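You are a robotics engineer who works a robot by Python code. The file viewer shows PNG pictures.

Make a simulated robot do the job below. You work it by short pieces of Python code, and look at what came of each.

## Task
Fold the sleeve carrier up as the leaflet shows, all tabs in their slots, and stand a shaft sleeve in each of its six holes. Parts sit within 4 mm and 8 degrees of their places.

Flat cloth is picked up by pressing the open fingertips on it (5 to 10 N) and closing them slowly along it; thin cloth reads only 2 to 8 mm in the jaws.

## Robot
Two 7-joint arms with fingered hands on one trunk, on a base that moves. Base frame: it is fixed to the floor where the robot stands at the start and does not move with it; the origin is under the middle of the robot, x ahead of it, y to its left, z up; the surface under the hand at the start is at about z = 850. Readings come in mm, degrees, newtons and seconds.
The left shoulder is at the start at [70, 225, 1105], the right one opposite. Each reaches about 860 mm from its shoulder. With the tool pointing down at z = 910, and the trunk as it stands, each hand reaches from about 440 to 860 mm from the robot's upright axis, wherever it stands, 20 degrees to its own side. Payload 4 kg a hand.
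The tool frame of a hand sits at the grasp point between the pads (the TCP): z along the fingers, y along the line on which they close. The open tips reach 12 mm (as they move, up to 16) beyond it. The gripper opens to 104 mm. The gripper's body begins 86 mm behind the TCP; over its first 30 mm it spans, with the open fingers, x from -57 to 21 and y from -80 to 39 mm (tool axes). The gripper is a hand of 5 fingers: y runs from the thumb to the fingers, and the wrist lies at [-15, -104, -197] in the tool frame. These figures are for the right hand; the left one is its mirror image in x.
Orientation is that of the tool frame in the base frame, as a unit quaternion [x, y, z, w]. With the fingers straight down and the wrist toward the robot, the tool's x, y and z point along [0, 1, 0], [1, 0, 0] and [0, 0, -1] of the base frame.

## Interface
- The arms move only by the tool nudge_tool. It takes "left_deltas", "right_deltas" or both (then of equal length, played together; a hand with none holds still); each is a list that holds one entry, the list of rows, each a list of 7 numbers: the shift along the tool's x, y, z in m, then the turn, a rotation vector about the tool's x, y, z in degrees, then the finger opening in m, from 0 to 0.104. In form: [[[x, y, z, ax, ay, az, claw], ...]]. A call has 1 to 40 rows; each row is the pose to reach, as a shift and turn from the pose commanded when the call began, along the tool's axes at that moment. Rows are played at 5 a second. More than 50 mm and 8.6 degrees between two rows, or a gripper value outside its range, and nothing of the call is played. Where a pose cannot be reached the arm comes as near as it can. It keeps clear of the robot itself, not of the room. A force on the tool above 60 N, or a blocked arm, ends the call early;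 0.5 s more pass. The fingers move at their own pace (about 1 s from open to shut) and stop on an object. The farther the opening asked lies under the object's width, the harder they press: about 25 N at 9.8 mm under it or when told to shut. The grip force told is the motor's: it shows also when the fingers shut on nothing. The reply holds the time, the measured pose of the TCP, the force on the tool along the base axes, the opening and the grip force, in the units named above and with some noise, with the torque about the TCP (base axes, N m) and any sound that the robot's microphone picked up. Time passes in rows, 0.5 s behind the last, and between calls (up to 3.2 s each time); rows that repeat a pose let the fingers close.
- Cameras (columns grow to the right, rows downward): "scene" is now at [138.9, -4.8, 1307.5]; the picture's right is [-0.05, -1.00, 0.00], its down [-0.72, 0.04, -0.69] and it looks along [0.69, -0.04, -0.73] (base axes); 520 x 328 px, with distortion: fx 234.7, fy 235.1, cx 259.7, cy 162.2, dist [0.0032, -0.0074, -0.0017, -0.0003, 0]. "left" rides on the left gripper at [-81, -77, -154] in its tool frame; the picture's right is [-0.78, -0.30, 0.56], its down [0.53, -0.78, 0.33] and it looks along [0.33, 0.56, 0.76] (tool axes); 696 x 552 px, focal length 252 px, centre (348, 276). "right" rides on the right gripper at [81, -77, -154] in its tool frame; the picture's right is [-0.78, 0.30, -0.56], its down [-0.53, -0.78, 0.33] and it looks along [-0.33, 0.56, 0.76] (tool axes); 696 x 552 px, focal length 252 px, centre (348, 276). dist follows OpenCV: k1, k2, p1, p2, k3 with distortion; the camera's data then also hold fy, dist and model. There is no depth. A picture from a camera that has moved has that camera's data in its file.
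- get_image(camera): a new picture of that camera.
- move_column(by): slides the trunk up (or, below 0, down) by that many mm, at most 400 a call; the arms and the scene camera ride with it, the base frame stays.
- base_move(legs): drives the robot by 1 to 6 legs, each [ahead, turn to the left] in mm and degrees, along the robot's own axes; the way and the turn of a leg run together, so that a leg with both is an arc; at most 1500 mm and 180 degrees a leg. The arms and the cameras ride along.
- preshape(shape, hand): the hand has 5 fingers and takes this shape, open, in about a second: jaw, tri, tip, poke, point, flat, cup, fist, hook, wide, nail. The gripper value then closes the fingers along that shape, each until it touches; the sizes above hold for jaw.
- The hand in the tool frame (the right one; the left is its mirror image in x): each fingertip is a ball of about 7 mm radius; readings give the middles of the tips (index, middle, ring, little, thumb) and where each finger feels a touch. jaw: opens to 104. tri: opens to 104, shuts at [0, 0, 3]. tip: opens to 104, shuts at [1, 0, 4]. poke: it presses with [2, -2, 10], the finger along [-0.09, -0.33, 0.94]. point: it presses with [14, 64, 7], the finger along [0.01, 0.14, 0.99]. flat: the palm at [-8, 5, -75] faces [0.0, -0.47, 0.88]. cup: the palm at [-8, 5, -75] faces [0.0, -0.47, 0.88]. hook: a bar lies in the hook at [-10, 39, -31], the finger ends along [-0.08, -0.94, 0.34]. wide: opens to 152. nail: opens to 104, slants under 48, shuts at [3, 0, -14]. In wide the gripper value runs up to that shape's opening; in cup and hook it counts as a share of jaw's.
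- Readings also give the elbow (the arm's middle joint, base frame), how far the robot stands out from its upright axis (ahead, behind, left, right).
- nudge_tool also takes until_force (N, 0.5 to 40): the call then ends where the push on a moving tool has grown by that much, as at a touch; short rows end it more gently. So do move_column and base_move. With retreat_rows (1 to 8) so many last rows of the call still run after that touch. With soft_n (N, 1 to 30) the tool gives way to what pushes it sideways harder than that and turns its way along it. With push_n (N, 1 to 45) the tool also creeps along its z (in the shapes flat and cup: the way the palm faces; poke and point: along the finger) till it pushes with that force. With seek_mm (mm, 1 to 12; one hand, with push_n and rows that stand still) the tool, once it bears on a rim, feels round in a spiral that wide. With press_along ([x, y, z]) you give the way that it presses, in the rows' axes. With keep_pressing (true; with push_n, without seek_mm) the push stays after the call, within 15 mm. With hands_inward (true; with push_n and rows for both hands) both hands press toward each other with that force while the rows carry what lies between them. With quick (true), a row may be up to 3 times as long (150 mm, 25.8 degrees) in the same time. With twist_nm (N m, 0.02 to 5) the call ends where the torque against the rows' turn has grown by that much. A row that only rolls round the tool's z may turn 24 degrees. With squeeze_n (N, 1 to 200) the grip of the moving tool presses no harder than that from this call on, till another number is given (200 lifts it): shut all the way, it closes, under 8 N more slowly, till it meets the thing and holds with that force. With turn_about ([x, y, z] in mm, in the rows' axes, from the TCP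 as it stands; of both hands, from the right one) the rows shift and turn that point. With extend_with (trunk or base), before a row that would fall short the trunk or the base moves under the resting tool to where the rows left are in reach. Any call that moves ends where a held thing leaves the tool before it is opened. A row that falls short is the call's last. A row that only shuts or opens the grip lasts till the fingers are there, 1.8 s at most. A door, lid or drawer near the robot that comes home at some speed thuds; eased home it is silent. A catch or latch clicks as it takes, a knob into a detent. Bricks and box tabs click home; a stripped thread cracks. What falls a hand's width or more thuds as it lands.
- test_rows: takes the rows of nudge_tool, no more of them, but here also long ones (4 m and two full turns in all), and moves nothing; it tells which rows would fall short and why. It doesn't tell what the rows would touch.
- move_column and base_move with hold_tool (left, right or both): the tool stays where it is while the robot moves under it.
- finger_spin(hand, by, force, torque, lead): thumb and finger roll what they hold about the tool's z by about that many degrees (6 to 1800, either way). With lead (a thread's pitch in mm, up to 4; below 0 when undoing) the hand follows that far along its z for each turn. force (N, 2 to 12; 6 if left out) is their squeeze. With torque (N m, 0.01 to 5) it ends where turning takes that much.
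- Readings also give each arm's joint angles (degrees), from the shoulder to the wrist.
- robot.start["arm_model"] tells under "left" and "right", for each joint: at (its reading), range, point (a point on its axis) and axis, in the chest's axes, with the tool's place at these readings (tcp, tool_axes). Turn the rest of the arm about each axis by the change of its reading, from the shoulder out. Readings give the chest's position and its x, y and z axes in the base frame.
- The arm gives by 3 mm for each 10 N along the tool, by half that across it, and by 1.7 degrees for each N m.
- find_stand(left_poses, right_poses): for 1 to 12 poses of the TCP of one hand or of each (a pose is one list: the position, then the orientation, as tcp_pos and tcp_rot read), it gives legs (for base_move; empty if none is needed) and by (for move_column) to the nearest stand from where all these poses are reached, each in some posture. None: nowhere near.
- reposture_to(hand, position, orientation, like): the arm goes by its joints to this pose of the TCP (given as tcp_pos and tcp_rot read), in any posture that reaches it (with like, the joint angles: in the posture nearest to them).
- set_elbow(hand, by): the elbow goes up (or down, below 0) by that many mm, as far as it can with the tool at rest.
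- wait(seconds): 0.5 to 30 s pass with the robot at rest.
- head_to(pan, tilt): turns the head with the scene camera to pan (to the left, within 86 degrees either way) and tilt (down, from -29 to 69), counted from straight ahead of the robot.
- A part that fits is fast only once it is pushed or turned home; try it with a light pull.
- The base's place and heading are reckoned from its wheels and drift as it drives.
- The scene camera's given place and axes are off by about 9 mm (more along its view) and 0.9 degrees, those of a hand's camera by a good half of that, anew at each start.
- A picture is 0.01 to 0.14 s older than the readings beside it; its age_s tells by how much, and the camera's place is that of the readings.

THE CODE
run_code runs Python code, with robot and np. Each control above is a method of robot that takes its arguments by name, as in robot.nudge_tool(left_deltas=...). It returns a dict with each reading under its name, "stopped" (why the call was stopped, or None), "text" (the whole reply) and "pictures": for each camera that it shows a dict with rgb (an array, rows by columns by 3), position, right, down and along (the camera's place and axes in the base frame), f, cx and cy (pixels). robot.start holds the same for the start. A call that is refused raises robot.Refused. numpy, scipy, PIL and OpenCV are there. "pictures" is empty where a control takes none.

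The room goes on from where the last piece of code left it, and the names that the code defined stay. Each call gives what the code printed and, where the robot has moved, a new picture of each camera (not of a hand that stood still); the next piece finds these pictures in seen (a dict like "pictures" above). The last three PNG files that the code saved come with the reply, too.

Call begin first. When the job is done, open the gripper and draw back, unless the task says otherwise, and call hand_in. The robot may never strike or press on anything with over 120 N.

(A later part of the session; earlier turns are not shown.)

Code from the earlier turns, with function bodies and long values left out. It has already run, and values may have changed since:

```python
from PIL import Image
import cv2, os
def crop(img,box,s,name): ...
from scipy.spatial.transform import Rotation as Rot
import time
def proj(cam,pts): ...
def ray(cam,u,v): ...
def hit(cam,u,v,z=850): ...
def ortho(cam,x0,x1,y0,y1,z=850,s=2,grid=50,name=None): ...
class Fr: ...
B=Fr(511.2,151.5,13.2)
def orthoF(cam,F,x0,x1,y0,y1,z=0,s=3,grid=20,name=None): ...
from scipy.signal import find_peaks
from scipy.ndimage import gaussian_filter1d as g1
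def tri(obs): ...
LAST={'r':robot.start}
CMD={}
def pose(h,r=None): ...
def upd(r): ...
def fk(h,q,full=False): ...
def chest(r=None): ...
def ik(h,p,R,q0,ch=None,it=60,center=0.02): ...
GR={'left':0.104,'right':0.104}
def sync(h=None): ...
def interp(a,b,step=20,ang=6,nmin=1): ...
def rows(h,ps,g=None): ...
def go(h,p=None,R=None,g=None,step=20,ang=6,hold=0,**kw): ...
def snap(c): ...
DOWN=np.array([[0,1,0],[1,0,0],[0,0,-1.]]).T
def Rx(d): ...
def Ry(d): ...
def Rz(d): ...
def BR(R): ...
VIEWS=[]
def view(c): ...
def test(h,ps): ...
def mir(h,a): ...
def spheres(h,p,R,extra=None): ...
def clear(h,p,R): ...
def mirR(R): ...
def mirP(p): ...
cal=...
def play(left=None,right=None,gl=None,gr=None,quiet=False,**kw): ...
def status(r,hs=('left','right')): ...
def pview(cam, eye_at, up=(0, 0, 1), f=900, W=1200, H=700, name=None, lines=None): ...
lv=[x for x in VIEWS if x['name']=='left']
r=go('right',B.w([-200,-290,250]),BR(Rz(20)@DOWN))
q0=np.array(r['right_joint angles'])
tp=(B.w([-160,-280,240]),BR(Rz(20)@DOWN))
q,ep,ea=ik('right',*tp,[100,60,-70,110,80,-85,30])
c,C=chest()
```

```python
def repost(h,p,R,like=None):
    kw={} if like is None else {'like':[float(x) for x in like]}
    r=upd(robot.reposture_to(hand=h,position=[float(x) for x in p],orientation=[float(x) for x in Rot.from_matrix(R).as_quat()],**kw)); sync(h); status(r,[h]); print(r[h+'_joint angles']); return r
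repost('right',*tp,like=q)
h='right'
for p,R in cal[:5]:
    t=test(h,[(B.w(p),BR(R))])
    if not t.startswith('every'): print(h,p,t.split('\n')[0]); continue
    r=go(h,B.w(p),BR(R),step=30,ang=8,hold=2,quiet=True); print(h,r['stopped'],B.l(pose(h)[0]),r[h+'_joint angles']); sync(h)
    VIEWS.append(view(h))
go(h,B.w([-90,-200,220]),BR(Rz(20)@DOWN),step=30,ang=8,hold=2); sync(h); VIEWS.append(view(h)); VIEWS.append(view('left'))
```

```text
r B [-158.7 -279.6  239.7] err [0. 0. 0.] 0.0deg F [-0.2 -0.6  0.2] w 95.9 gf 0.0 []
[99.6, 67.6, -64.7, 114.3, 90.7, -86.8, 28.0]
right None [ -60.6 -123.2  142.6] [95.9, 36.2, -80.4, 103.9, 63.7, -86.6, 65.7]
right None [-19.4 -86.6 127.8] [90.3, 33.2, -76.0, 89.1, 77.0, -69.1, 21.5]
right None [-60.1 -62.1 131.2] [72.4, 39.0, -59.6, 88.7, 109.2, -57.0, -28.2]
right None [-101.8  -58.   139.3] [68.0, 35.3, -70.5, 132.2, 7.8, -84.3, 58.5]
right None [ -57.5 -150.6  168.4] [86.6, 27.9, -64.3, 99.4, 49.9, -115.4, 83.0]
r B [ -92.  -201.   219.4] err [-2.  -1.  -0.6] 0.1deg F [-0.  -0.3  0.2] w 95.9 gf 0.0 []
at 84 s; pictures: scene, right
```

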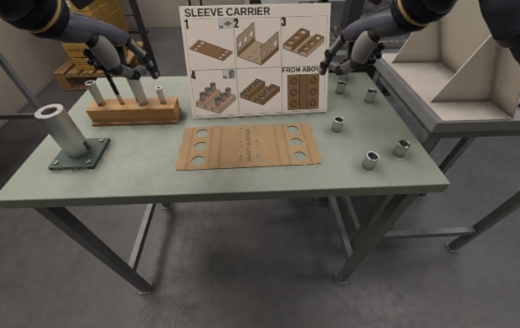

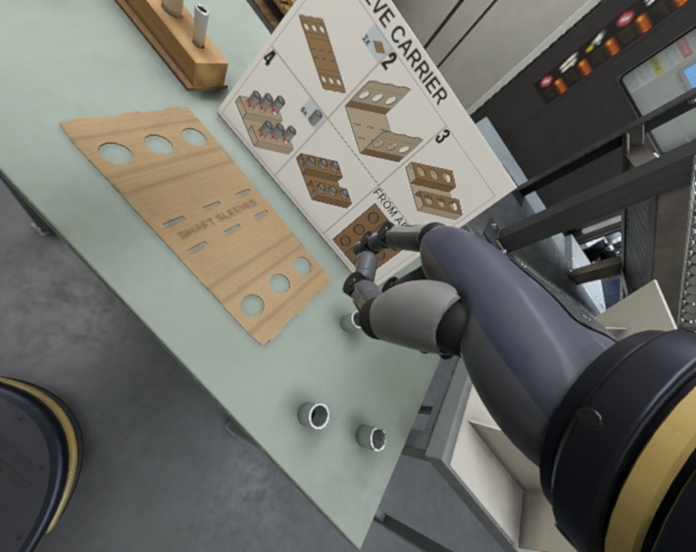

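```python
from scipy import ndimage as ndi
from scipy.optimize import least_squares
def feats(hy=133,hx=55.8,sy=22.5,sx=58.5):
    return np.array([[x*hx,s*hy,0] for s in (1,-1) for x in (-1,0,1)]+[[x*sx,s*sy,0] for s in (1,-1) for x in (-1,0,1)])
def cardmask(im):
    f=im.astype(float); o=(f[...,0]-f[...,2])/(f.sum(2)+30)
    br=f[...,0]; card=(o>0.09)
    lev=np.median(br[card]) if card.any() else 100
    # chroma is coarse: use red minus green too
    return (o>0.075)&(br>0.68*lev)
def detect(cam,F,z=3,s=3,tol=16,fe=None):
    im=orthoF(cam,F,-110,110,-210,210,z=z,s=s,grid=0); m=cardmask(im)
    lab,n=ndi.label(~m); out={}
    ar=ndi.sum(~m,lab,range(1,n+1))/s/s; cm=np.array(ndi.center_of_mass(~m,lab,range(1,n+1)))
    xy=np.c_[110-cm[:,0]/s,210-cm[:,1]/s]
    for i,f in enumerate(feats() if fe is None else fe):
        lo,hi=(780,1080) if i<6 else (50,200)
        ok=(ar>lo)&(ar<hi)&(np.linalg.norm(xy-f[:2],axis=1)<tol)
        if ok.sum()==1:
            j=np.where(ok)[0][0]; out[i]=(proj(cam,F.w([*xy[j],z])),xy[j],ar[j])
    return out,im,m
OBS=[]
for k,v in enumerate(VIEWS):
    o,im,m=detect(v,B); OBS.append(o)
    print(k,v['name'],len(o),np.mean([o[i][1]-feats()[i,:2] for i in o],axis=0) if o else None,np.round([o[i][2] for i in o]))
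def corr(cam,x):
    c=dict(cam); M=np.array([cam['right'],cam['down'],cam['along']]).T
    U,_,Vt=np.linalg.svd(M); M=U@Vt
    c['position']=cam['position']+M@x[:3]; M2=M@Rot.from_rotvec(np.radians(x[3:6])).as_matrix()
    c['right'],c['down'],c['along']=M2.T; return c
def res(x):
    F=Fr(x[12],x[13],x[14],x[15]); fe=F.w(feats(*x[16:20])); out=[]
    for v,o in zip(VIEWS,OBS):
        if v['name']=='scene' or not o: continue
        c=corr(v,x[:6] if v['name']=='left' else x[6:12])
        for i in o: out+=list(proj(c,fe[i])-o[i][0])
    return np.r_[out,x[:3]/10,x[3:6]/1,x[6:9]/10,x[9:12]/1]
x0=np.r_[np.zeros(12),511,151,13.2,853,133,55.8,22.5,58.5]
sol=least_squares(res,x0,loss='soft_l1',f_scale=0.6); np.set_printoptions(precision=2); print(sol.x, np.sqrt(np.mean(sol.fun**2)), np.median(np.abs(sol.fun)))
print(np.sqrt(np.diag(np.linalg.inv(sol.jac.T@sol.jac)))*0.5); np.set_printoptions(precision=1)
```

```text
0 right 12 [-0.6 -7. ] [928. 930. 926. 906. 918. 919. 136. 128. 127. 135. 127. 131.]
1 right 11 [-2.1 -8.4] [923. 927. 897. 899. 908. 121. 117. 110. 125. 116. 110.]
2 left 12 [-1.2 -2.5] [881. 884. 887. 888. 892. 890. 134. 107. 130. 130. 123. 125.]
3 left 11 [-2.6 -1.9] [880. 886. 892. 885. 889. 140. 122. 116. 128. 121. 117.]
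4 left 12 [ 2.  -3.9] [880. 885. 891. 886. 908. 909. 139. 123. 117. 138. 128. 123.]
5 left 11 [  4.5 -10.4] [879. 878. 883. 905. 908. 917. 133. 125. 130. 117. 128.]
6 left 12 [ 4.2 -3. ] [922. 932. 939. 918. 934. 947. 125. 115. 108. 132. 110. 108.]
7 left 9 [-7. -2.] [869. 876. 882. 132. 123. 118. 128. 122. 121.]
8 left 10 [ 2.  -2.2] [943. 957. 997. 954. 133. 127. 126. 133. 125. 133.]
9 scene 0 None []
10 right 11 [-1.6 -9. ] [935. 939. 904. 904. 904. 126. 117. 113. 124. 112. 110.]
11 right 12 [-2.2 -8.3] [925. 926. 919. 898. 900. 900. 119. 110. 102. 116. 101. 101.]
12 right 11 [-2.8 -9.2] [904. 886. 902. 905. 900. 112. 114. 123. 120. 107. 106.]
13 right 12 [-0.3 -8.5] [928. 924. 927. 909. 908. 906. 115. 106. 106. 113. 103. 108.]
14 right 9 [-1.9 -9.4] [913. 923. 914. 130. 127. 123. 126. 121. 115.]
15 right 12 [-2.8 -6.2] [919. 919. 915. 909. 923. 920. 138. 127. 121. 139. 130. 128.]
16 left 12 [ 2.7 -4.4] [884. 895. 904. 900. 919. 916. 142. 127. 126. 135. 124. 121.]
[  4.27  -7.21  -2.    -0.69   0.56   0.14  -4.33   1.57   1.47  -0.06   0.55  -0.18 509.52 140.52  13.22 853.25 132.1   55.08  22.34  58.16] 0.4183900375763311 0.19575159691586919
[0.5  0.5  0.34 0.07 0.08 0.05 0.51 0.49 0.39 0.07 0.08 0.05 0.18 0.15 0.05 0.21 0.15 0.12 0.07 0.11]
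at 84 s; pictures: none, as the robot has not moved
```

```python
CAL={'left':sol.x[:6].copy(),'right':sol.x[6:12].copy(),'scene':np.zeros(6)}
B=Fr(509.5,140.5,13.22,850); FE=feats(*sol.x[16:20])
def cc(v,name=None): return corr(v,CAL[name or v['name']])
def cam(c):
    v=corr(snap(c),CAL[c]); v['name']=c; return v
def sn(c):
    v=corr(seen[c],CAL[c]); v['name']=c; return v
acc=[]
for k in (2,3,4,5,7,10,11,14,15,16):
    v=cc(VIEWS[k]); im=orthoF(v,B,-100,100,-200,200,z=3.2,s=3.8,grid=0).astype(float); im[im.sum(2)==0]=np.nan
    g=np.nanmedian(im[300:460,560:640],axis=(0,1)); acc.append(im/g*np.array([165,130,95]))
im=np.nan_to_num(np.nanmedian(acc,axis=0)).clip(0,255).astype(np.uint8)
for y in range(-180,200,20): cv2.putText(im,str(y),(int((200-y)*3.8)-12,12),0,0.4,(255,255,0),1); cv2.line(im,(int((200-y)*3.8),14),(int((200-y)*3.8),50),(255,255,0),1)
Image.fromarray(im).save('a.png')
ys=np.arange(200,-200,-1/3.8); prof=np.median(im[100:660].mean(2),axis=0)
pk,_=find_peaks(-(g1(prof,4)-g1(prof,30)),height=2); print(ys[pk])
m=cardmask(im); xs=np.arange(100,-100,-1/3.8)
for x in (-78,-58,-30,0,30,58,78):
    r_=int((100-x)*3.8); i=np.where(m[r_])[0]; print(x,ys[i[0]].round(1),ys[i[-1]].round(1))
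for y in (-180,-130,-50,0,50,130,180):
    c_=int((200-y)*3.8); i=np.where(m[52:,c_])[0]+52; print('y',y,xs[i[0]].round(1),xs[i[-1]].round(1))
```

```text
[ 183.4  177.1  160.8  146.3  104.2   77.9   22.6    4.2   -1.1  -22.6  -78.2 -103.7 -160.3 -181.1]
-78 185.0 -185.3
-58 188.2 -188.7
-30 185.3 -185.3
0 188.4 -188.2
30 185.3 -185.0
58 188.9 -187.6
78 185.5 -184.7
y -180 83.9 -82.9
y -130 86.3 -85.3
y -50 86.3 -85.5
y 0 86.1 -85.0
y 50 86.1 -85.0
y 130 86.3 -85.3
y 180 83.7 -83.4
at 84 s; pictures: a.png
```

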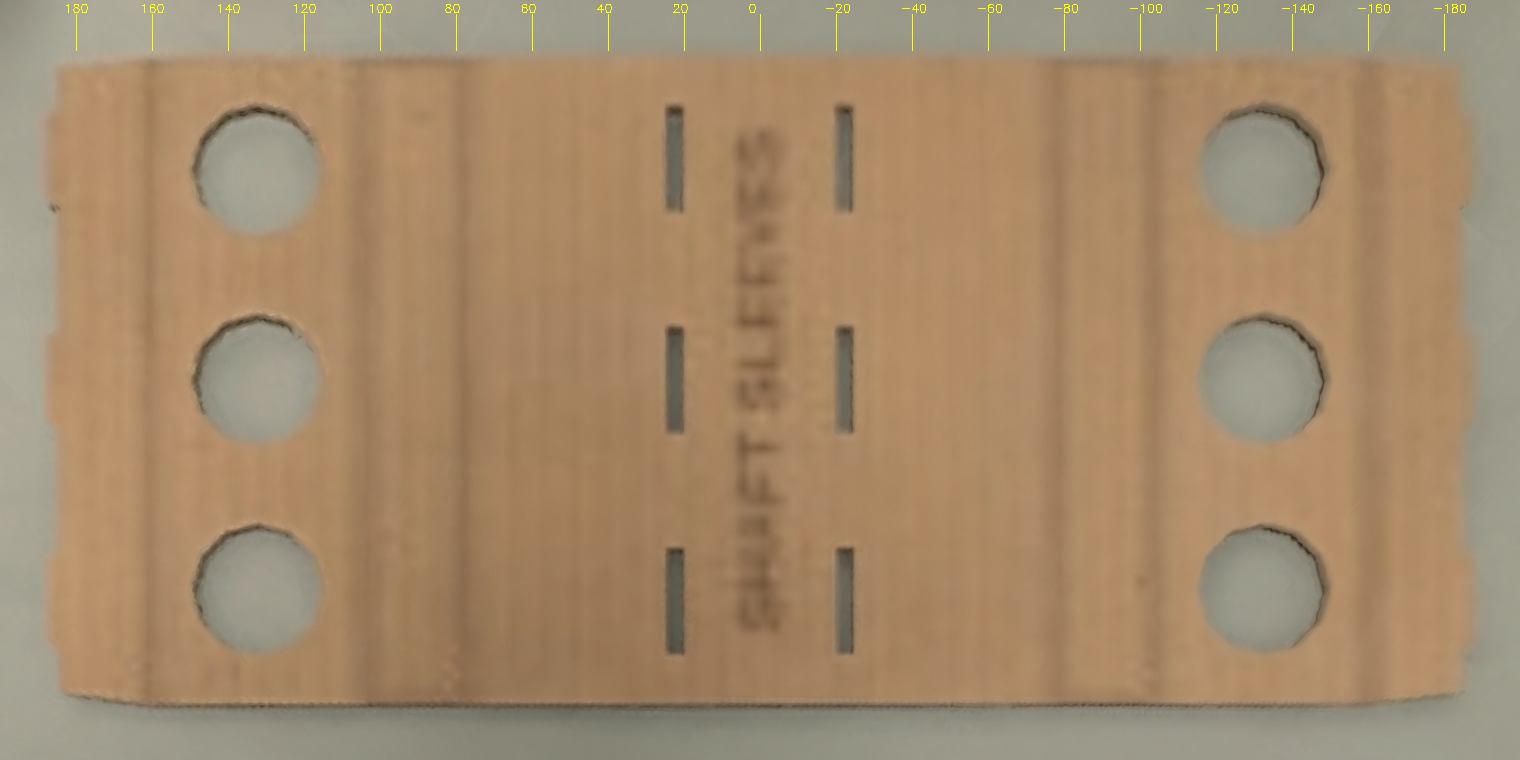

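```python
orthoF(cc(VIEWS[15]),B,-200,330,-520,100,z=0,s=2,grid=50,name='a.png')
TIP={'point':np.array([14,64.5,0.]),'poke':np.array([1.6,3,4.])}
def tp_(h,tipB,R,off):
    Rw=BR(R); return (B.w(tipB)-Rw@mir(h,off),Rw)
for d in (60,30,16):
  for yaw in (30,):
    Rr=Rz(yaw)@Ry(-35)@DOWN
    a=tp_('left',[-40,d/2,60],mirR(Rr),TIP['point']); b=tp_('right',[-40,-d/2,60],Rr,TIP['point'])
    la=interp(CMD['left'],a,1000,1000,6); lb=interp(CMD['right'],b,1000,1000,6)
    print(d,yaw,robot.test_rows(left_deltas=[rows('left',la)],right_deltas=[rows('right',lb)])['text'])
```

```text
60 30 every row is in reach
left fingertips at the last pose, as now bent (base frame): [[462.0, 163.0, 909.0], [383.0, 211.0, 916.0], [382.0, 228.0, 920.0], [383.0, 240.0, 923.0], [422.0, 171.0, 914.0]]
right fingertips at the last pose, as now bent (base frame): [[477.0, 102.0, 911.0], [427.0, 23.0, 919.0], [435.0, 9.0, 921.0], [440.0, -2.0, 924.0], [444.0, 76.0, 915.0]]
30 30 every row is in reach
left fingertips at the last pose, as now bent (base frame): [[465.0, 148.0, 909.0], [387.0, 196.0, 916.0], [386.0, 213.0, 920.0], [387.0, 225.0, 923.0], [425.0, 156.0, 914.0]]
right fingertips at the last pose, as now bent (base frame): [[473.0, 116.0, 911.0], [424.0, 37.0, 919.0], [431.0, 23.0, 921.0], [437.0, 12.0, 924.0], [440.0, 91.0, 915.0]]
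16 30 every row is in reach
left fingertips at the last pose, as now bent (base frame): [[467.0, 141.0, 909.0], [388.0, 189.0, 916.0], [387.0, 206.0, 920.0], [388.0, 218.0, 923.0], [427.0, 149.0, 914.0]]
right fingertips at the last pose, as now bent (base frame): [[472.0, 123.0, 911.0], [422.0, 44.0, 919.0], [429.0, 30.0, 921.0], [435.0, 19.0, 924.0], [439.0, 98.0, 915.0]]
at 84 s; pictures: scene, a.png
```

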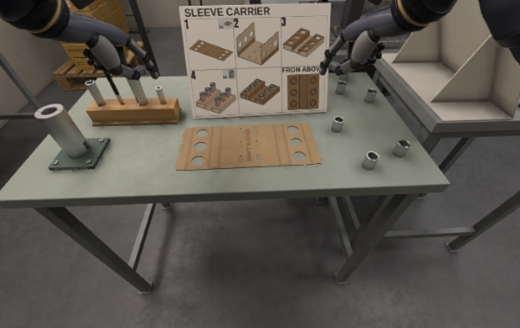

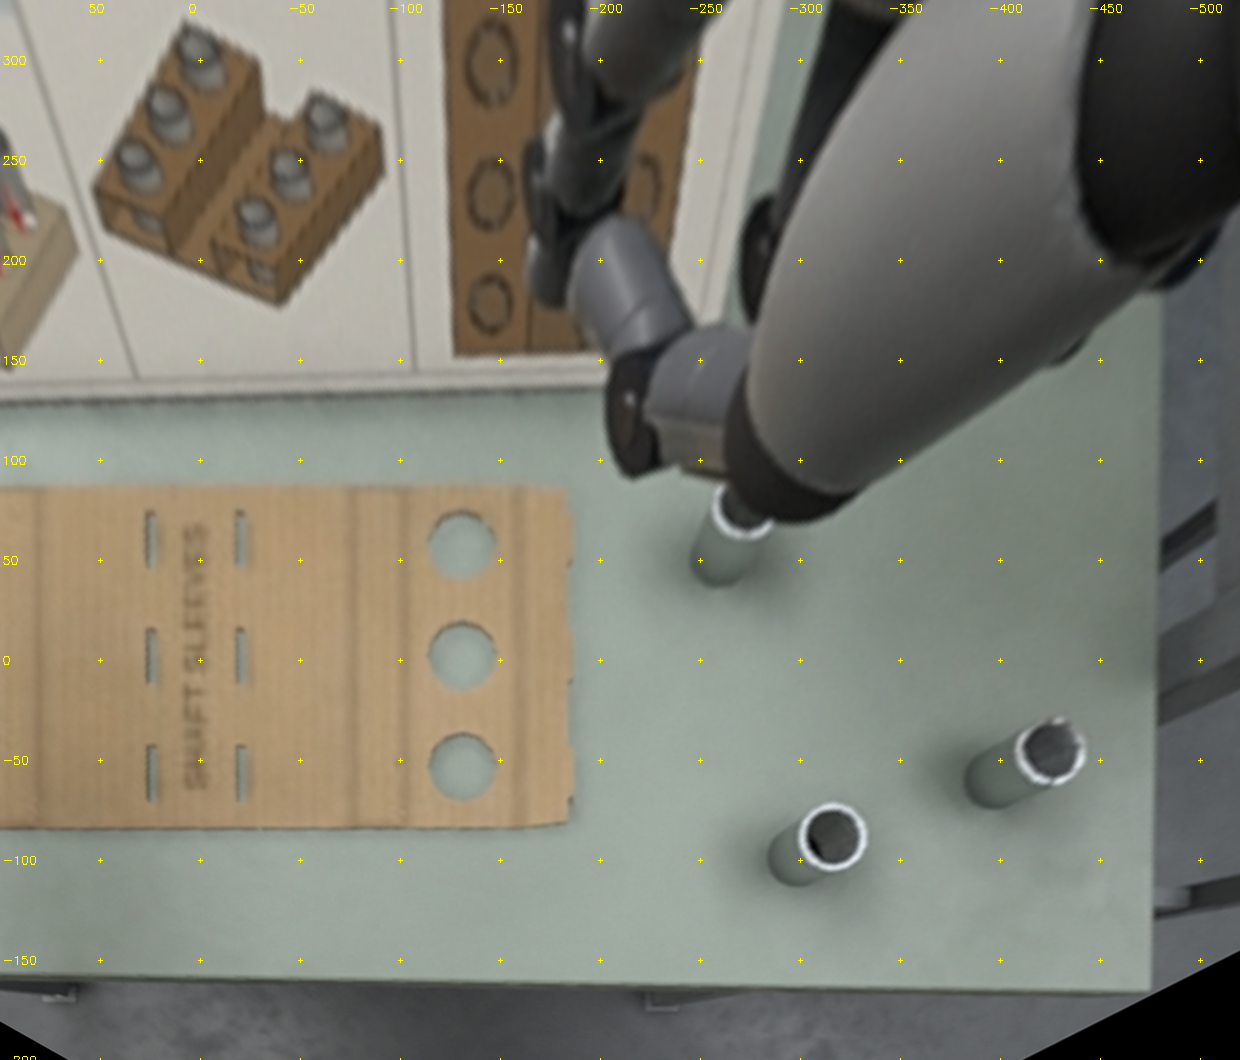

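```python
def shape(h,s):
    r=upd(robot.preshape(shape=s,hand=h)); GR[h]=float(np.clip(r[h+'_gripper_width']/1000,0,0.104)); print(s,r[h+'_gripper_width'],r[h+'_fingertips']); return r
def tips(h,F=None):
    p,R=pose(h); return (F or B).l(np.array(LAST['r'][h+'_fingertips'])@R.T+p)
def goT(h,tipB,R=None,off=None,fix=True,**kw):
    # bring a tool point (default: index tip as read) to a place in the B frame
    Rw=CMD[h][1] if R is None else BR(R); off=np.array(LAST['r'][h+'_fingertips'][0]) if off is None else np.array(off,float)
    p=B.w(tipB)-Rw@off; q=kw.pop('quiet',False)
    r=go(h,p,Rw,quiet=True,**kw)
    if fix and not r['stopped']:
        sync(h); kw.pop('hold',None)
        if np.linalg.norm(CMD[h][0]-p)>0.4: r=go(h,p,Rw,quiet=True,**kw)
    if not q: status(r,[h]); print('  tips',tips(h)[[0,4]].ravel(),'q',np.round(r[h+'_joint angles']))
    return r
def rel(h,d,**kw): return go(h,CMD[h][0]+B.R@np.array(d,float),**kw)
shape('left','poke'); sync()
RL=Rz(-35)@Ry(-20)@DOWN
goT('left',[-10,40,80],RL); goT('left',[-10,40,22],RL)
r=rel('left',[0,0,-18],step=1.5,until_force=2.5); print(tips('left')); print(r['text'])
```

```text
poke 0.1 [[-2.1, 2.4, 4.5], [9.0, -3.3, -44.5], [24.2, -8.2, -49.1], [37.9, -8.9, -55.7], [-12.3, -0.2, -36.3]]
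l B [-11.9  44.3  81.7] err [ 0.   0.4 -1.7] 0.1deg F [-0.  -0.1  0.1] w 0.1 gf 0.1 []
  tips [-13.1  40.4  79.1 -29.   49.7 119. ] q [ 86.  39. -87. 103.  51. -44.  44.]
l B [-7.2 45.3 23.4] err [ 1.6  1.3 -1.2] 0.4deg F [-0.1 -0.3  0. ] w 0.1 gf 0.2 []
  tips [ -8.4  41.3  20.8 -24.5  50.4  60.7] q [ 79.  39. -88. 101.  42. -40.  47.]
l B [-9.5 45.1 11.7] err [0. 0. 0.] 0.0deg F [-0. -1.  1.] w 0.1 gf 0.1 [('left_touch', [[-3.0, 0.6, 10.6], None, None, None, None])]
STOPPED: stopped in row 11 (left hand): the force on the tool changed by as much as was asked; the commanded pose now lies on the row's line, as far along as the tool got
TEXT: ["stopped in row 11 (left hand): the force on the tool changed by as much as was asked; the commanded pose now lies on the row's line, as far along as the tool got"]
[[ -8.9  42.1   9.3]
 [-20.9  64.3  54.7]
 [-16.5  80.3  62.5]
 [-11.7  91.6  66.6]
 [-26.8  50.3  49. ]]
time: 94.0
left_tcp_pos: [489.9, 182.2, 861.7]
left_tcp_rot: [0.815, 0.554, 0.099, 0.142]
left_contact_force: [0.2, -1.0, 1.0]
left_ft_torque: [-0.02, 0.0, 0.02]
left_gripper_width: 0.1
left_grip_force: 0.1
left_shape: poke
left_fingertips: [[-2.1, 1.3, 3.0], [9.5, -4.4, -47.3], [25.2, -7.0, -56.5], [37.2, -7.9, -61.1], [-5.4, -3.4, -40.9]]
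left_touch: [[-3.0, 0.6, 10.6], -, -, -, -]
left_joint angles: [77.1, 38.3, -87.9, 100.6, 40.2, -39.2, 48.0]
left_elbow: [123.6, 479.9, 1036.5]
right_tcp_pos: [466.7, -65.0, 1068.6]
right_tcp_rot: [0.476, 0.879, 0.0, 0.001]
right_contact_force: [0.8, 1.5, -0.1]
right_ft_torque: [0.0, -0.01, 0.03]
right_gripper_width: 95.9
right_grip_force: 0.0
right_shape: point
right_fingertips: [[13.8, 63.3, 0.1], [-9.5, -6.7, -58.2], [-25.0, -9.9, -62.0], [-37.5, -10.3, -68.1], [17.5, 31.2, -27.0]]
right_joint angles: [91.5, 49.0, -60.4, 105.4, 77.7, -89.0, 33.3]
right_elbow: [285.8, -384.2, 1112.3]
left joints allow a turn about the tool's z of: [20.0, -150.0]
trunk travel left (down, up): [-592.0, 348.0]
robot x, y, heading: [-103.9, 2.8, 12.9]
stands out: [662.0, 270.0, 480.0, 541.0]
chest position: [-107.5, -1.1, 1097.2]
chest axes: [[0.9748, 0.223, 0.0], [-0.223, 0.9748, 0.0001], [0.0, -0.0001, 1.0]]
head pan, tilt: [-3.1, 46.5]
stopped in row 11 (left hand): the force on the tool changed by as much as was asked; the commanded pose now lies on the row's line, as far along as the tool got
at 94 s; pictures: scene, left
```

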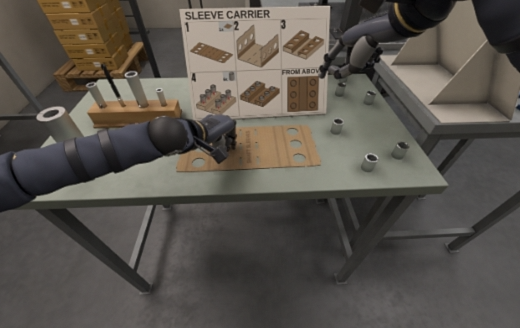

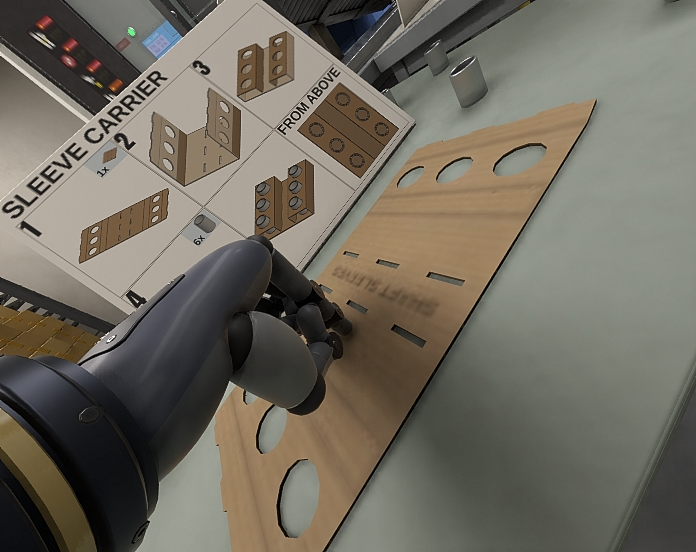

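```python
def press(h,N,keep=True,n=8,dirB=(0,0,-1),**kw):
    a=[float(x) for x in CMD[h][1].T@B.R@np.array(dirB,float)]
    if keep: kw['keep_pressing']=True
    r=play(**{h:[CMD[h]]*n},push_n=N,press_along=a,**kw); print('  tips',tips(h)[0]); return r
press('left',10)
shape('right','nail'); sync('right')
r=play(right=[CMD['right']]*5,gr=0.032); print(r['right_fingertips'])
RN=Rz(90)@DOWN
print(test('right',[(B.w([-28,-173,60]),BR(RN))]))
r=go('right',B.w([-28,-173,60]),BR(RN),hold=3); print(tips('right'),r['right_joint angles'],r['right_fingertips'])
status(r)
pview(cam('left'),B.w([-28,-173,40]),f=1400,W=900,H=600,name='a.png');
```

```text
l B [-9.1 44.9 11.4] err [0. 0. 0.] 0.0deg F [-0.9  0.7  8.3] w 0.1 gf 0.0 [('left_touch', [[-5.1, 2.7, 11.0], None, None, None, None])]
  tips [-9.6 42.3  8.5]
nail 97.8 [[1.5, 58.4, 2.0], [-8.1, -4.6, -48.1], [-25.0, -8.0, -58.4], [-35.3, -8.3, -63.2], [1.6, -52.1, 3.8]]
r B [ -88.4 -190.3  218.8] err [-0.2 -1.6 -1.1] 0.0deg F [-0.  0. -0.] w 32.1 gf 0.0 []
[[2.0, 22.6, -14.1], [-8.1, -3.5, -46.9], [-25.7, -6.6, -55.3], [-36.0, -7.6, -61.7], [2.0, -23.9, -14.8]]
every row is in reach
right fingertips at the last pose, as now bent (base frame): [[515.0, -14.0, 923.0], [532.0, -38.0, 956.0], [548.0, -37.0, 964.0], [559.0, -35.0, 971.0], [526.0, -60.0, 924.0]]
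r B [ -27.2 -174.1   60.9] err [ 0.8 -1.1  0.9] 0.2deg F [ 0.2 -0.2 -0.1] w 32.1 gf 0.0 []
[[ -29.3 -151.5   74.9]
 [ -19.2 -177.5  107.8]
 [  -1.6 -180.6  116.3]
 [   8.7 -181.6  122.7]
 [ -29.3 -198.    75.7]] [75.8, 34.5, -60.1, 66.8, 102.7, -86.9, -60.3] [[2.0, 22.6, -14.1], [-8.1, -3.5, -46.9], [-25.7, -6.6, -55.3], [-36.0, -7.6, -61.7], [2.0, -23.9, -14.8]]
l B [-8.9 45.  10.3] err [ 0.1  0.2 -1.1] 0.0deg F [-2.4  0.7  9.3] w 0.1 gf 0.0 [('left_touch', [[-4.1, 5.6, 10.0], None, None, None, None])]
r B [ -27.2 -174.1   60.9] err [ 0.8 -1.1  0.9] 0.2deg F [ 0.2 -0.2 -0.1] w 32.1 gf 0.0 []
at 104 s; pictures: scene, right, a.png
```

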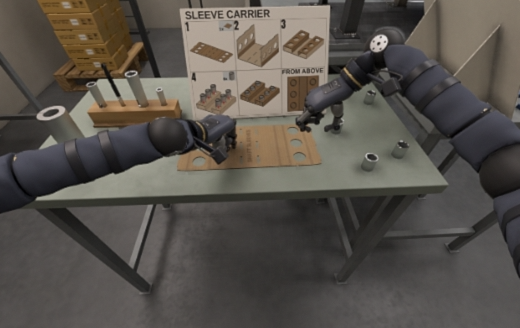

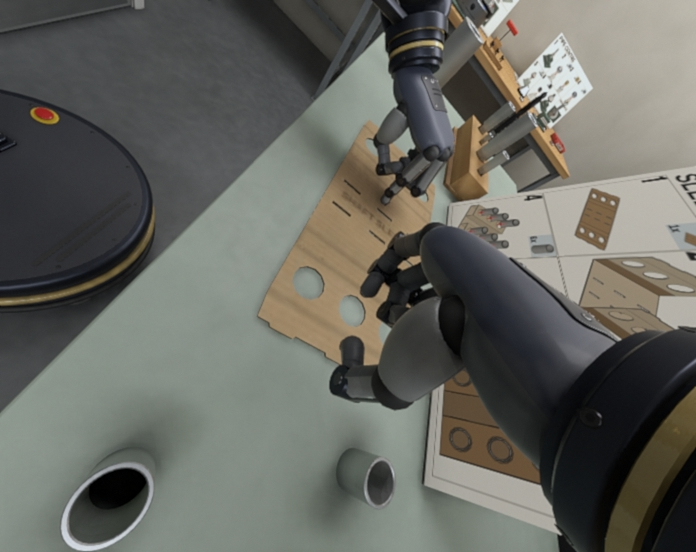

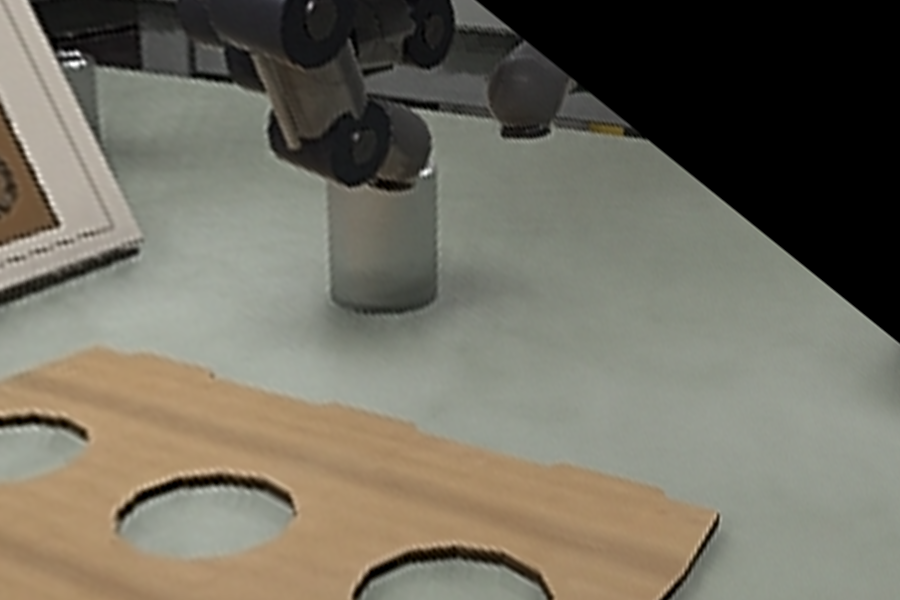

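```python
def touches(h,r=None):
    r=r or LAST['r']; t=r.get(h+'_touch'); p,R=pose(h)
    return None if t is None else [None if x is None else B.l(R@np.array(x)+p).round(1).tolist() for x in t]
def upd(r):
    if 'left_tcp_pos' in r or 'right_tcp_pos' in r:
        d={k:v for k,v in LAST['r'].items() if not (k.endswith('touch') or k.endswith('mean force'))}; d.update(r); LAST['r']=d
    return r
def status(r,hs=('left','right')):
    for h in hs:
        p,R=pose(h); rr=LAST['r']; f=np.array(r.get(h+'_mean force',rr[h+'_contact_force']))
        e=np.degrees(Rot.from_matrix(CMD[h][1].T@R).magnitude())
        print(h[0],'tcp',B.l(p),'err',B.R.T@(p-CMD[h][0]),'%.1f'%e,'F',B.R.T@f,'w',rr[h+'_gripper_width'],'gf',rr[h+'_grip_force'],'idx',tips(h)[0],'th',tips(h)[4],'touch',touches(h))
    known=('time','left_','right_','trunk travel','robot x','stands out','chest ','head pan','left joints allow','right joints allow')
    ex=[l[:200] for l in r['text'].split('\n') if not l.startswith(known)]
    if ex: print('TEXT:',ex)
RN=Rx(3)@Rz(90)@DOWN
r=go('right',B.w([-26,-174,8]),BR(RN),hold=3,step=10)
r=rel('right',[0,0,-20],step=1,until_force=3)
r=play(right=[CMD['right']]*3)
pview(cam('left'),B.w([-28,-173,10]),f=2000,W=900,H=500,name='a.png');
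pview(cam('right'),B.w([-28,-173,10]),f=1300,W=900,H=600,name='b.png');
```

```text
r tcp [ -22.7 -175.4    7.9] err [ 3.3 -1.4 -0.1] 0.4 F [-0.1  0.4 -0.2] w 32.1 gf 0.0 idx [ -24.6 -153.4   23. ] th [ -24.8 -199.9   21.6] touch None
r tcp [ -25.7 -175.9   -4.7] err [0. 0. 0.] 0.0 F [ 0.4 -0.1  3.9] w 31.6 gf 0.2 idx [ -27.7 -153.9   10.4] th [ -27.8 -200.4    9. ] touch [[-31.3, -157.0, 3.2], None, None, None, None]
TEXT: ["stopped in row 15 (right hand): the force on the tool changed by as much as was asked; the commanded pose now lies on the row's line, as far along as the tool got"]
r tcp [ -26.  -176.2   -4.6] err [-0.3 -0.3  0.1] 0.2 F [-0.7 -0.8  3.2] w 31.7 gf 0.1 idx [ -28.  -154.3   10.6] th [ -28.  -200.8    9. ] touch [[-31.9, -157.0, 2.5], None, None, None, None]
at 110 s; pictures: scene, right, a.png, b.png
```

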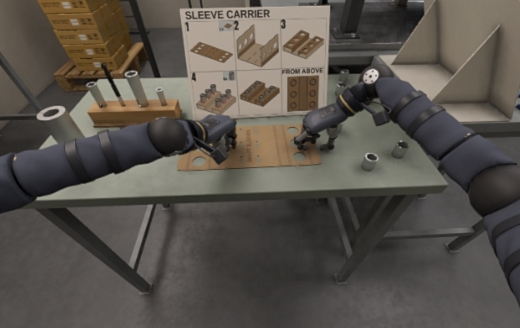

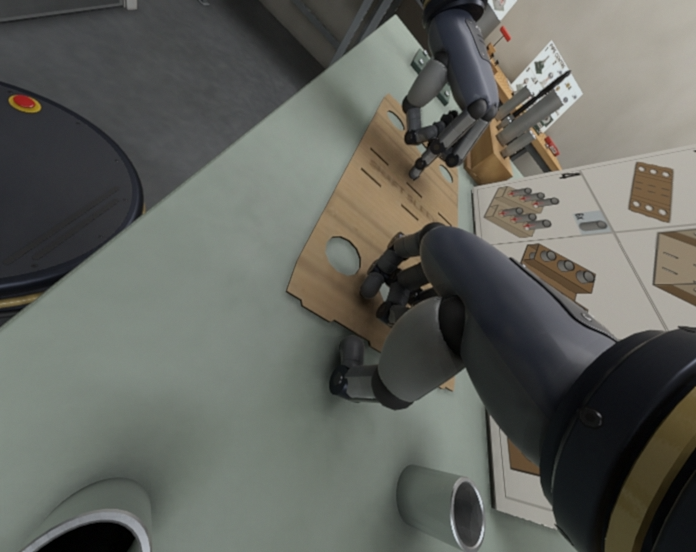

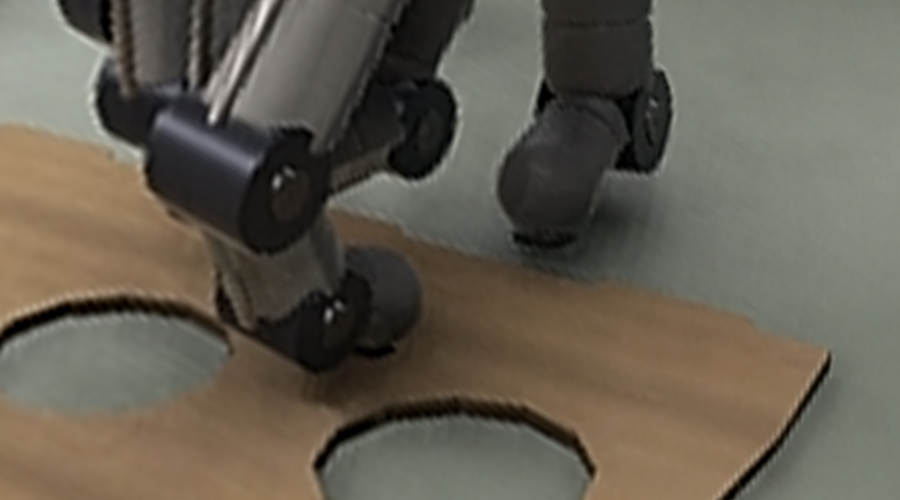

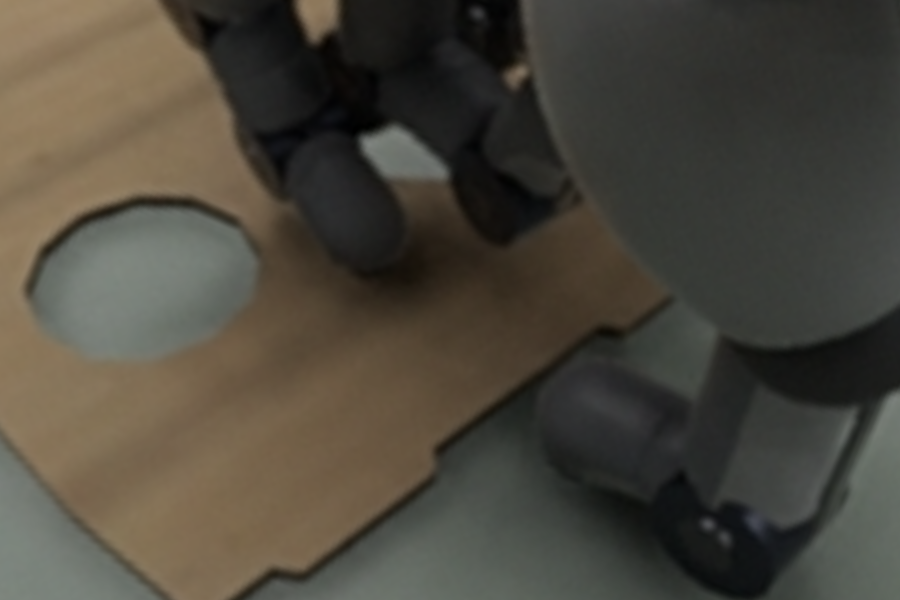

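```python
rel('right',[0,0,4],quiet=True)
RN=Rx(6)@Rz(90)@DOWN
r=go('right',B.w([-26,-171.5,-1]),BR(RN),hold=3,step=3)
r=rel('right',[0,0,-10],step=0.7,until_force=2.5)
for i in range(5):
    r=rel('right',[0,2,0],step=1,hold=2)
    if abs((B.R.T@r['right_mean force'])[1])>6: break
status(r,['left'])
pview(cam('left'),B.w([-28,-173,10]),f=2000,W=900,H=500,name='a.png');
```

```text
r tcp [ -24.6 -171.7   -0.5] err [ 1.4 -0.2  0.5] 0.5 F [-0.  -0.2  0.1] w 32.4 gf 0.1 idx [ -26.3 -149.7   16.5] th [ -26.6 -197.1   11.6] touch None
r tcp [ -25.3 -170.8   -4.2] err [0. 0. 0.] 0.0 F [-0.1 -0.2  1.6] w 31.9 gf 0.0 idx [ -27.  -148.8   12.8] th [ -27.3 -196.2    8. ] touch [None, None, None, None, [-24.0, -198.0, -0.2]]
TEXT: ["stopped in row 8 (right hand): the force on the tool changed by as much as was asked; the commanded pose now lies on the row's line, as far along as the tool got"]
r tcp [ -26.6 -169.6   -3.9] err [-1.3 -0.8  0.3] 0.0 F [ 0.  -0.1  0.8] w 31.8 gf 0.1 idx [ -28.3 -147.6   13.1] th [ -28.6 -195.     8.3] touch [None, None, None, None, [-24.2, -196.6, 0.1]]
r tcp [ -25.9 -166.5   -4.4] err [-0.5  0.3 -0.2] 0.1 F [-0.   0.4  0.3] w 31.8 gf 0.0 idx [ -27.5 -144.5   12.5] th [ -27.8 -191.8    7.8] touch [None, None, None, None, [-23.8, -193.0, -0.3]]
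r tcp [ -27.1 -167.    -4.7] err [-1.8 -2.2 -0.5] 0.1 F [ 0.6 -1.2  1.7] w 32.8 gf 0.0 idx [ -28.8 -145.    12.3] th [ -28.4 -193.     8.7] touch [None, None, None, None, [-23.7, -190.6, 1.1]]
r tcp [ -26.5 -164.8   -3.7] err [-1.2 -2.   0.5] 0.1 F [ 1.1 -4.5  3.3] w 32.0 gf 0.0 idx [ -28.2 -142.8   13.3] th [ -28.3 -191.1    8.3] touch [None, None, None, None, [-24.0, -187.3, 0.9]]
r tcp [ -25.5 -164.2   -5.8] err [-0.2 -3.4 -1.6] 0.2 F [-0.4 -7.1  3.7] w 32.3 gf 0.0 idx [ -27.2 -142.2   11.1] th [ -27.4 -190.5    6.2] touch [None, None, None, None, [-23.5, -186.2, -1.2]]
l tcp [-9.3 44.7 10.6] err [-0.2 -0.1 -0.8] 0.2 F [-0.9  2.3  9.5] w 0.1 gf 0.0 idx [-6.7 40.   7.9] th [-27.   50.1  47.6] touch [[-4.4, 36.6, 3.6], None, None, None, None]
at 120 s; pictures: scene, right, a.png
```

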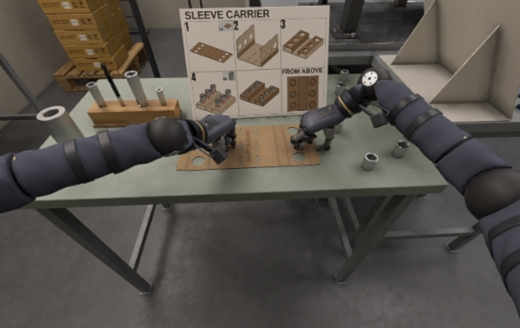

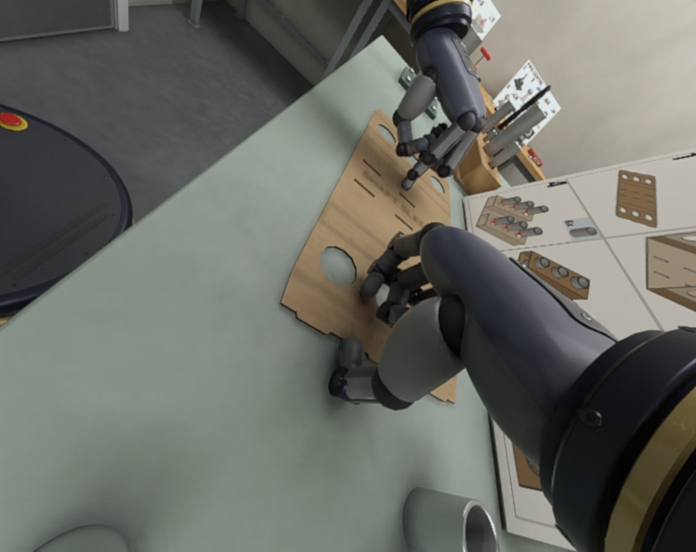

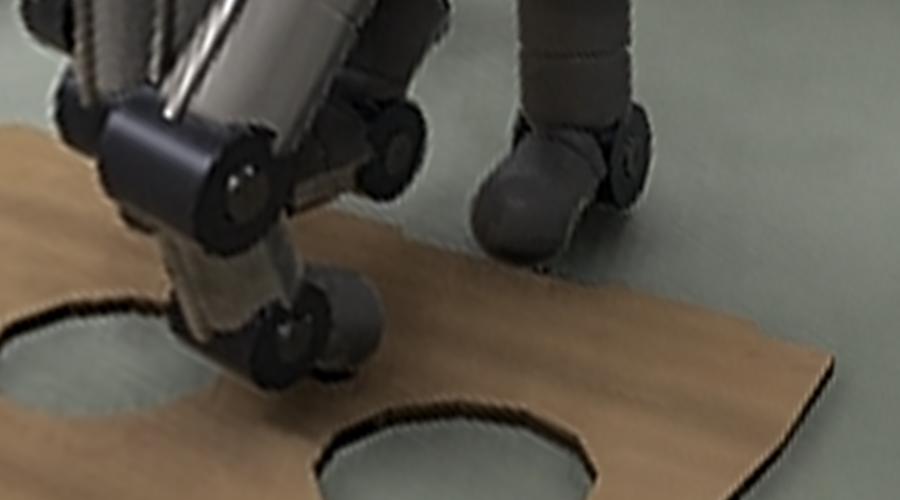

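```python
ims=[]
for i in range(4):
    r=rel('right',[0,0.3,3.5],step=1,hold=2)
    ims.append(pview(cam('left'),B.w([-28,-165,12]),f=1400,W=750,H=400)['rgb'])
Image.fromarray(np.vstack([np.hstack(ims[:2]),np.hstack(ims[2:])])).save('a.png')
```

```text
r tcp [ -27.  -163.7   -1.9] err [-1.7 -3.1 -1.2] 0.2 F [-0.4 -6.6 -0.3] w 32.3 gf 0.1 idx [ -28.6 -141.6   15.1] th [ -28.8 -190.    10.1] touch [None, None, None, None, [-24.5, -183.3, 2.8]]
r tcp [ -26.4 -165.8    0.5] err [-1.1 -5.5 -2.3] 0.2 F [-0.5 -7.3  0.1] w 31.7 gf 0.1 idx [ -28.  -143.7   17.5] th [ -28.2 -190.9   12.6] touch [None, None, None, None, [-26.1, -184.2, 7.2]]
r tcp [ -26.8 -163.9    3.9] err [-1.5 -4.  -2.4] 0.2 F [-0.5 -7.5  0.2] w 31.9 gf 0.0 idx [ -28.4 -141.9   20.9] th [ -28.6 -189.1   16. ] touch [None, None, None, None, [-24.6, -183.0, 9.6]]
r tcp [ -27.1 -162.5    7.8] err [-1.7 -2.9 -2. ] 0.2 F [-1.  -5.9  0.3] w 31.5 gf 0.2 idx [ -28.7 -140.5   24.8] th [ -28.9 -187.6   19.9] touch [None, None, None, None, [-25.2, -181.4, 12.7]]
at 125 s; pictures: scene, right, a.png
```

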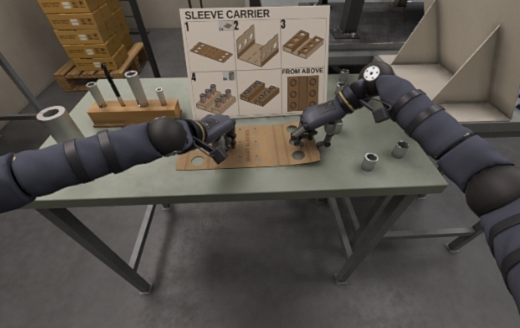

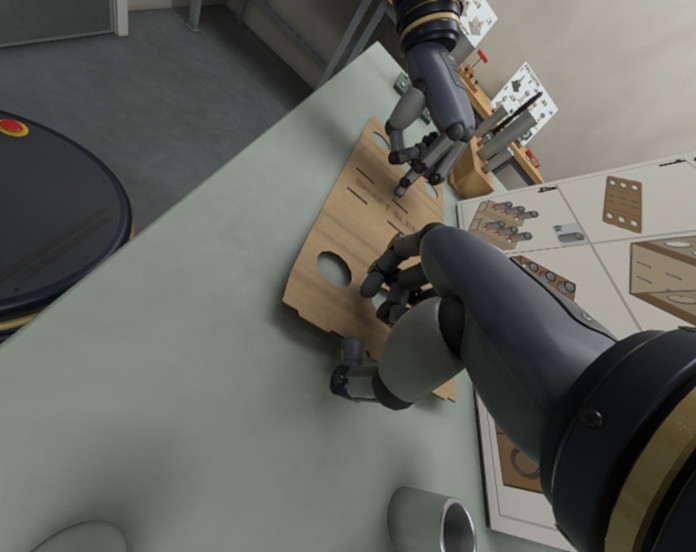

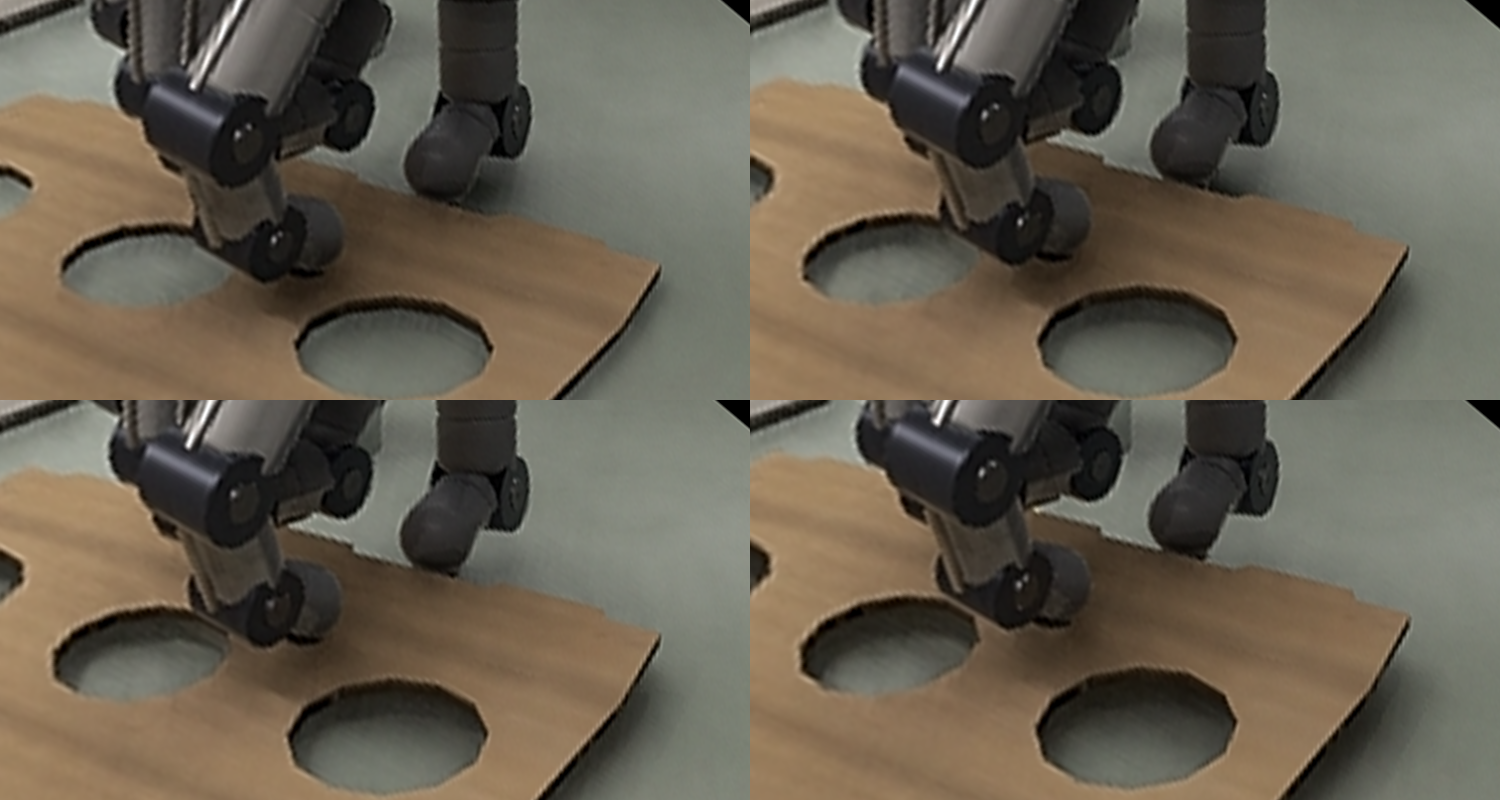

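```python
from scipy.optimize import minimize
HW=85.; H1=78.; LA=26.; LT=56.5; LI=24.; TH=3.; ZH=1.5
def chain(th,s):
    # hinge points (y,z) of one wing, s=+1 left, -1 right; returns points and directions
    a=np.radians(np.cumsum(th)); P_=[np.array([s*H1,ZH])]; D=[]
    for L,ai in zip((LA,LT,LI),a):
        d=np.array([s*np.cos(ai),np.sin(ai)]); D.append(d); P_.append(P_[-1]+L*d)
    return np.array(P_),np.array(D)
_c=np.linspace(0,2*np.pi,13)[:-1]
def panels(thL,thR):
    out=[]
    rect=lambda x0,x1,y0,y1:np.array([[x0,y0],[x1,y0],[x1,y1],[x0,y1]],float)
    out.append(dict(o=np.array([0,0,ZH]),d=np.array([0,1.,0]),n=np.array([0,0,1.]),poly=rect(-HW,HW,-H1,H1),holes=[rect(x-14,x+14,y-2.25,y+2.25) for x in (-58.2,0,58.2) for y in (-22.3,22.3)]))
    for s,th in ((1,thL),(-1,thR)):
        P_,D=chain(th,s)
        Ip=[[-HW,0],[HW,0],[HW-3,LI]]
        for x in (58.2,0,-58.2): Ip+=[[x+13,LI],[x+11,LI+3],[x-11,LI+3],[x-13,LI]]
        Ip+=[[-HW+3,LI]]
        polys=[rect(-HW,HW,0,LA),rect(-HW,HW,0,LT),np.array(Ip,float)]
        for i in range(3):
            d=np.r_[0,D[i]]; n=np.array([0,-s*d[2],s*d[1]])
            out.append(dict(o=np.r_[0,P_[i]],d=d,n=n,poly=polys[i],holes=[np.c_[x+17.3*np.cos(_c),28.1+17.3*np.sin(_c)] for x in (-55.1,0,55.1)] if i==1 else []))
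    return out
def p3(pn,xy,k): return pn['o']+np.outer(xy[:,0],[1,0,0])+np.outer(xy[:,1],pn['d'])+k*TH/2*pn['n']
ST={'c':np.zeros(3),'L':np.zeros(3),'R':np.array([5.,3,0])}
def CF(st=None):
    c=(st or ST)['c']; o=B.w([c[0],c[1],0]); return Fr(o[0],o[1],B.deg+c[2],850)
def outlines(st,cam_=None):
    F=CF(st); L=[]
    for pn in panels(st['L'],st['R']):
        k=1 if cam_ is None else np.sign((F.l(cam_['position'])-pn['o'])@pn['n'])
        for xy in [pn['poly']]+pn['holes']:
            q=F.w(p3(pn,xy,k)); L.append(np.vstack([q,q[:1]]))
    return L
def render(cam_,st,SS=2):
    F=CF(st); H,W=cam_['rgb'].shape[:2]; M=np.zeros((H*SS,W*SS),np.uint8); T=np.zeros_like(M)
    def px(q):
        u=proj(cam_,F.w(q)); return np.round(((np.nan_to_num(u,nan=0).clip(-3000,3000)+0.5)*SS-0.5)*16).astype(np.int32)
    for pn in panels(st['L'],st['R']):
        for k in (1,-1):
            o=px(p3(pn,pn['poly'],k))
            if not pn['holes']: cv2.fillPoly(M,[o],255,cv2.LINE_8,4)
            else: cv2.fillPoly(M,[o]+[px(p3(pn,hh,k)) for hh in pn['holes']],255,cv2.LINE_8,4)
        a=px(p3(pn,pn['poly'][:2],1)); 
    return cv2.resize(M,(W,H),interpolation=cv2.INTER_AREA).astype(np.float32)/255
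def classes(cam_):
    f=cv2.GaussianBlur(cam_['rgb'].astype(np.float32),(0,0),0.6); S=f.sum(2)+20
    o=(f[...,0]-f[...,1])/S+0.5*(f[...,0]-f[...,2])/S
    card=np.clip((o-0.045)/0.07,0,1); w=np.clip((S-110)/80,0,1)
    return card,w
def fit(cams,free,st=None,verbose=True,step=4):
    st={k:np.array(v,float) for k,v in (st or ST).items()}; cl=[classes(c) for c in cams]
    idx=[(k,i) for k in free for i in range(3)] if isinstance(free,str) else free
    roi=[cv2.dilate((render(c,st)>0).astype(np.uint8),np.ones((61,61),np.uint8))>0 for c in cams]
    def mk(x):
        s={k:v.copy() for k,v in st.items()}
        for (k,i),v in zip(idx,x): s[k][i]=v
        return s
    x=np.array([st[k][i] for k,i in idx])
    for sig in (step,1.5,0.7):
        def rs(x):
            s=mk(x); out=[]
            for c,(card,w),ro in zip(cams,cl,roi):
                e=(render(c,s)-card)*w; out.append(cv2.GaussianBlur(e,(0,0),sig)[ro][::3])
            return np.concatenate(out)
        for it in range(6):
            r0=rs(x); J=np.array([(rs(x+d)-rs(x-d))/(2*d.sum()) for d in np.diag([(0.4 if k=='c' else 0.8)*max(1,sig/2) for k,i in idx])]).T
            wt=1/np.sqrt(1+(r0/0.3)**2); A=J.T@(J*wt[:,None]); dx=-np.linalg.solve(A+1e-3*np.eye(len(x)),J.T@(r0*wt)); dx*=min(1,12/np.abs(dx).max()); x=x+dx
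            if np.abs(dx).max()<0.15: break
    s=mk(x)
    if verbose: print('fit c',s['c'],'L',s['L'],'R',s['R'],'| tipL',chain(s['L'],1)[0][3],'tipR',chain(s['R'],-1)[0][3])
    return s
def show(cams,st=None,at=(-20,-120,20),f=None,W=780,H=520,name='a.png',wid=260,over=True):
    st=st or ST; t=CF(st).w(at); ims=[]
    for c in cams:
        ff=f or W*np.linalg.norm(t-c['position'])/wid
        ims.append(pview(c,t,f=ff,W=W,H=H,lines=outlines(st,c) if over else None)['rgb'])
    Image.fromarray(np.hstack(ims)).save(name)
cs=[cam('left'),cam('right')]
t=time.time(); ST=fit(cs,'cR'); print(time.time()-t)
show(cs)
```

```text
fit c [ 3.9  1.2 -0.6] L [0. 0. 0.] R [ 14.3 -16.7  25.8] | tipL [184.5   1.5] tipR [-181.7   15.1]
3.8566787242889404
at 125 s; pictures: a.png
```

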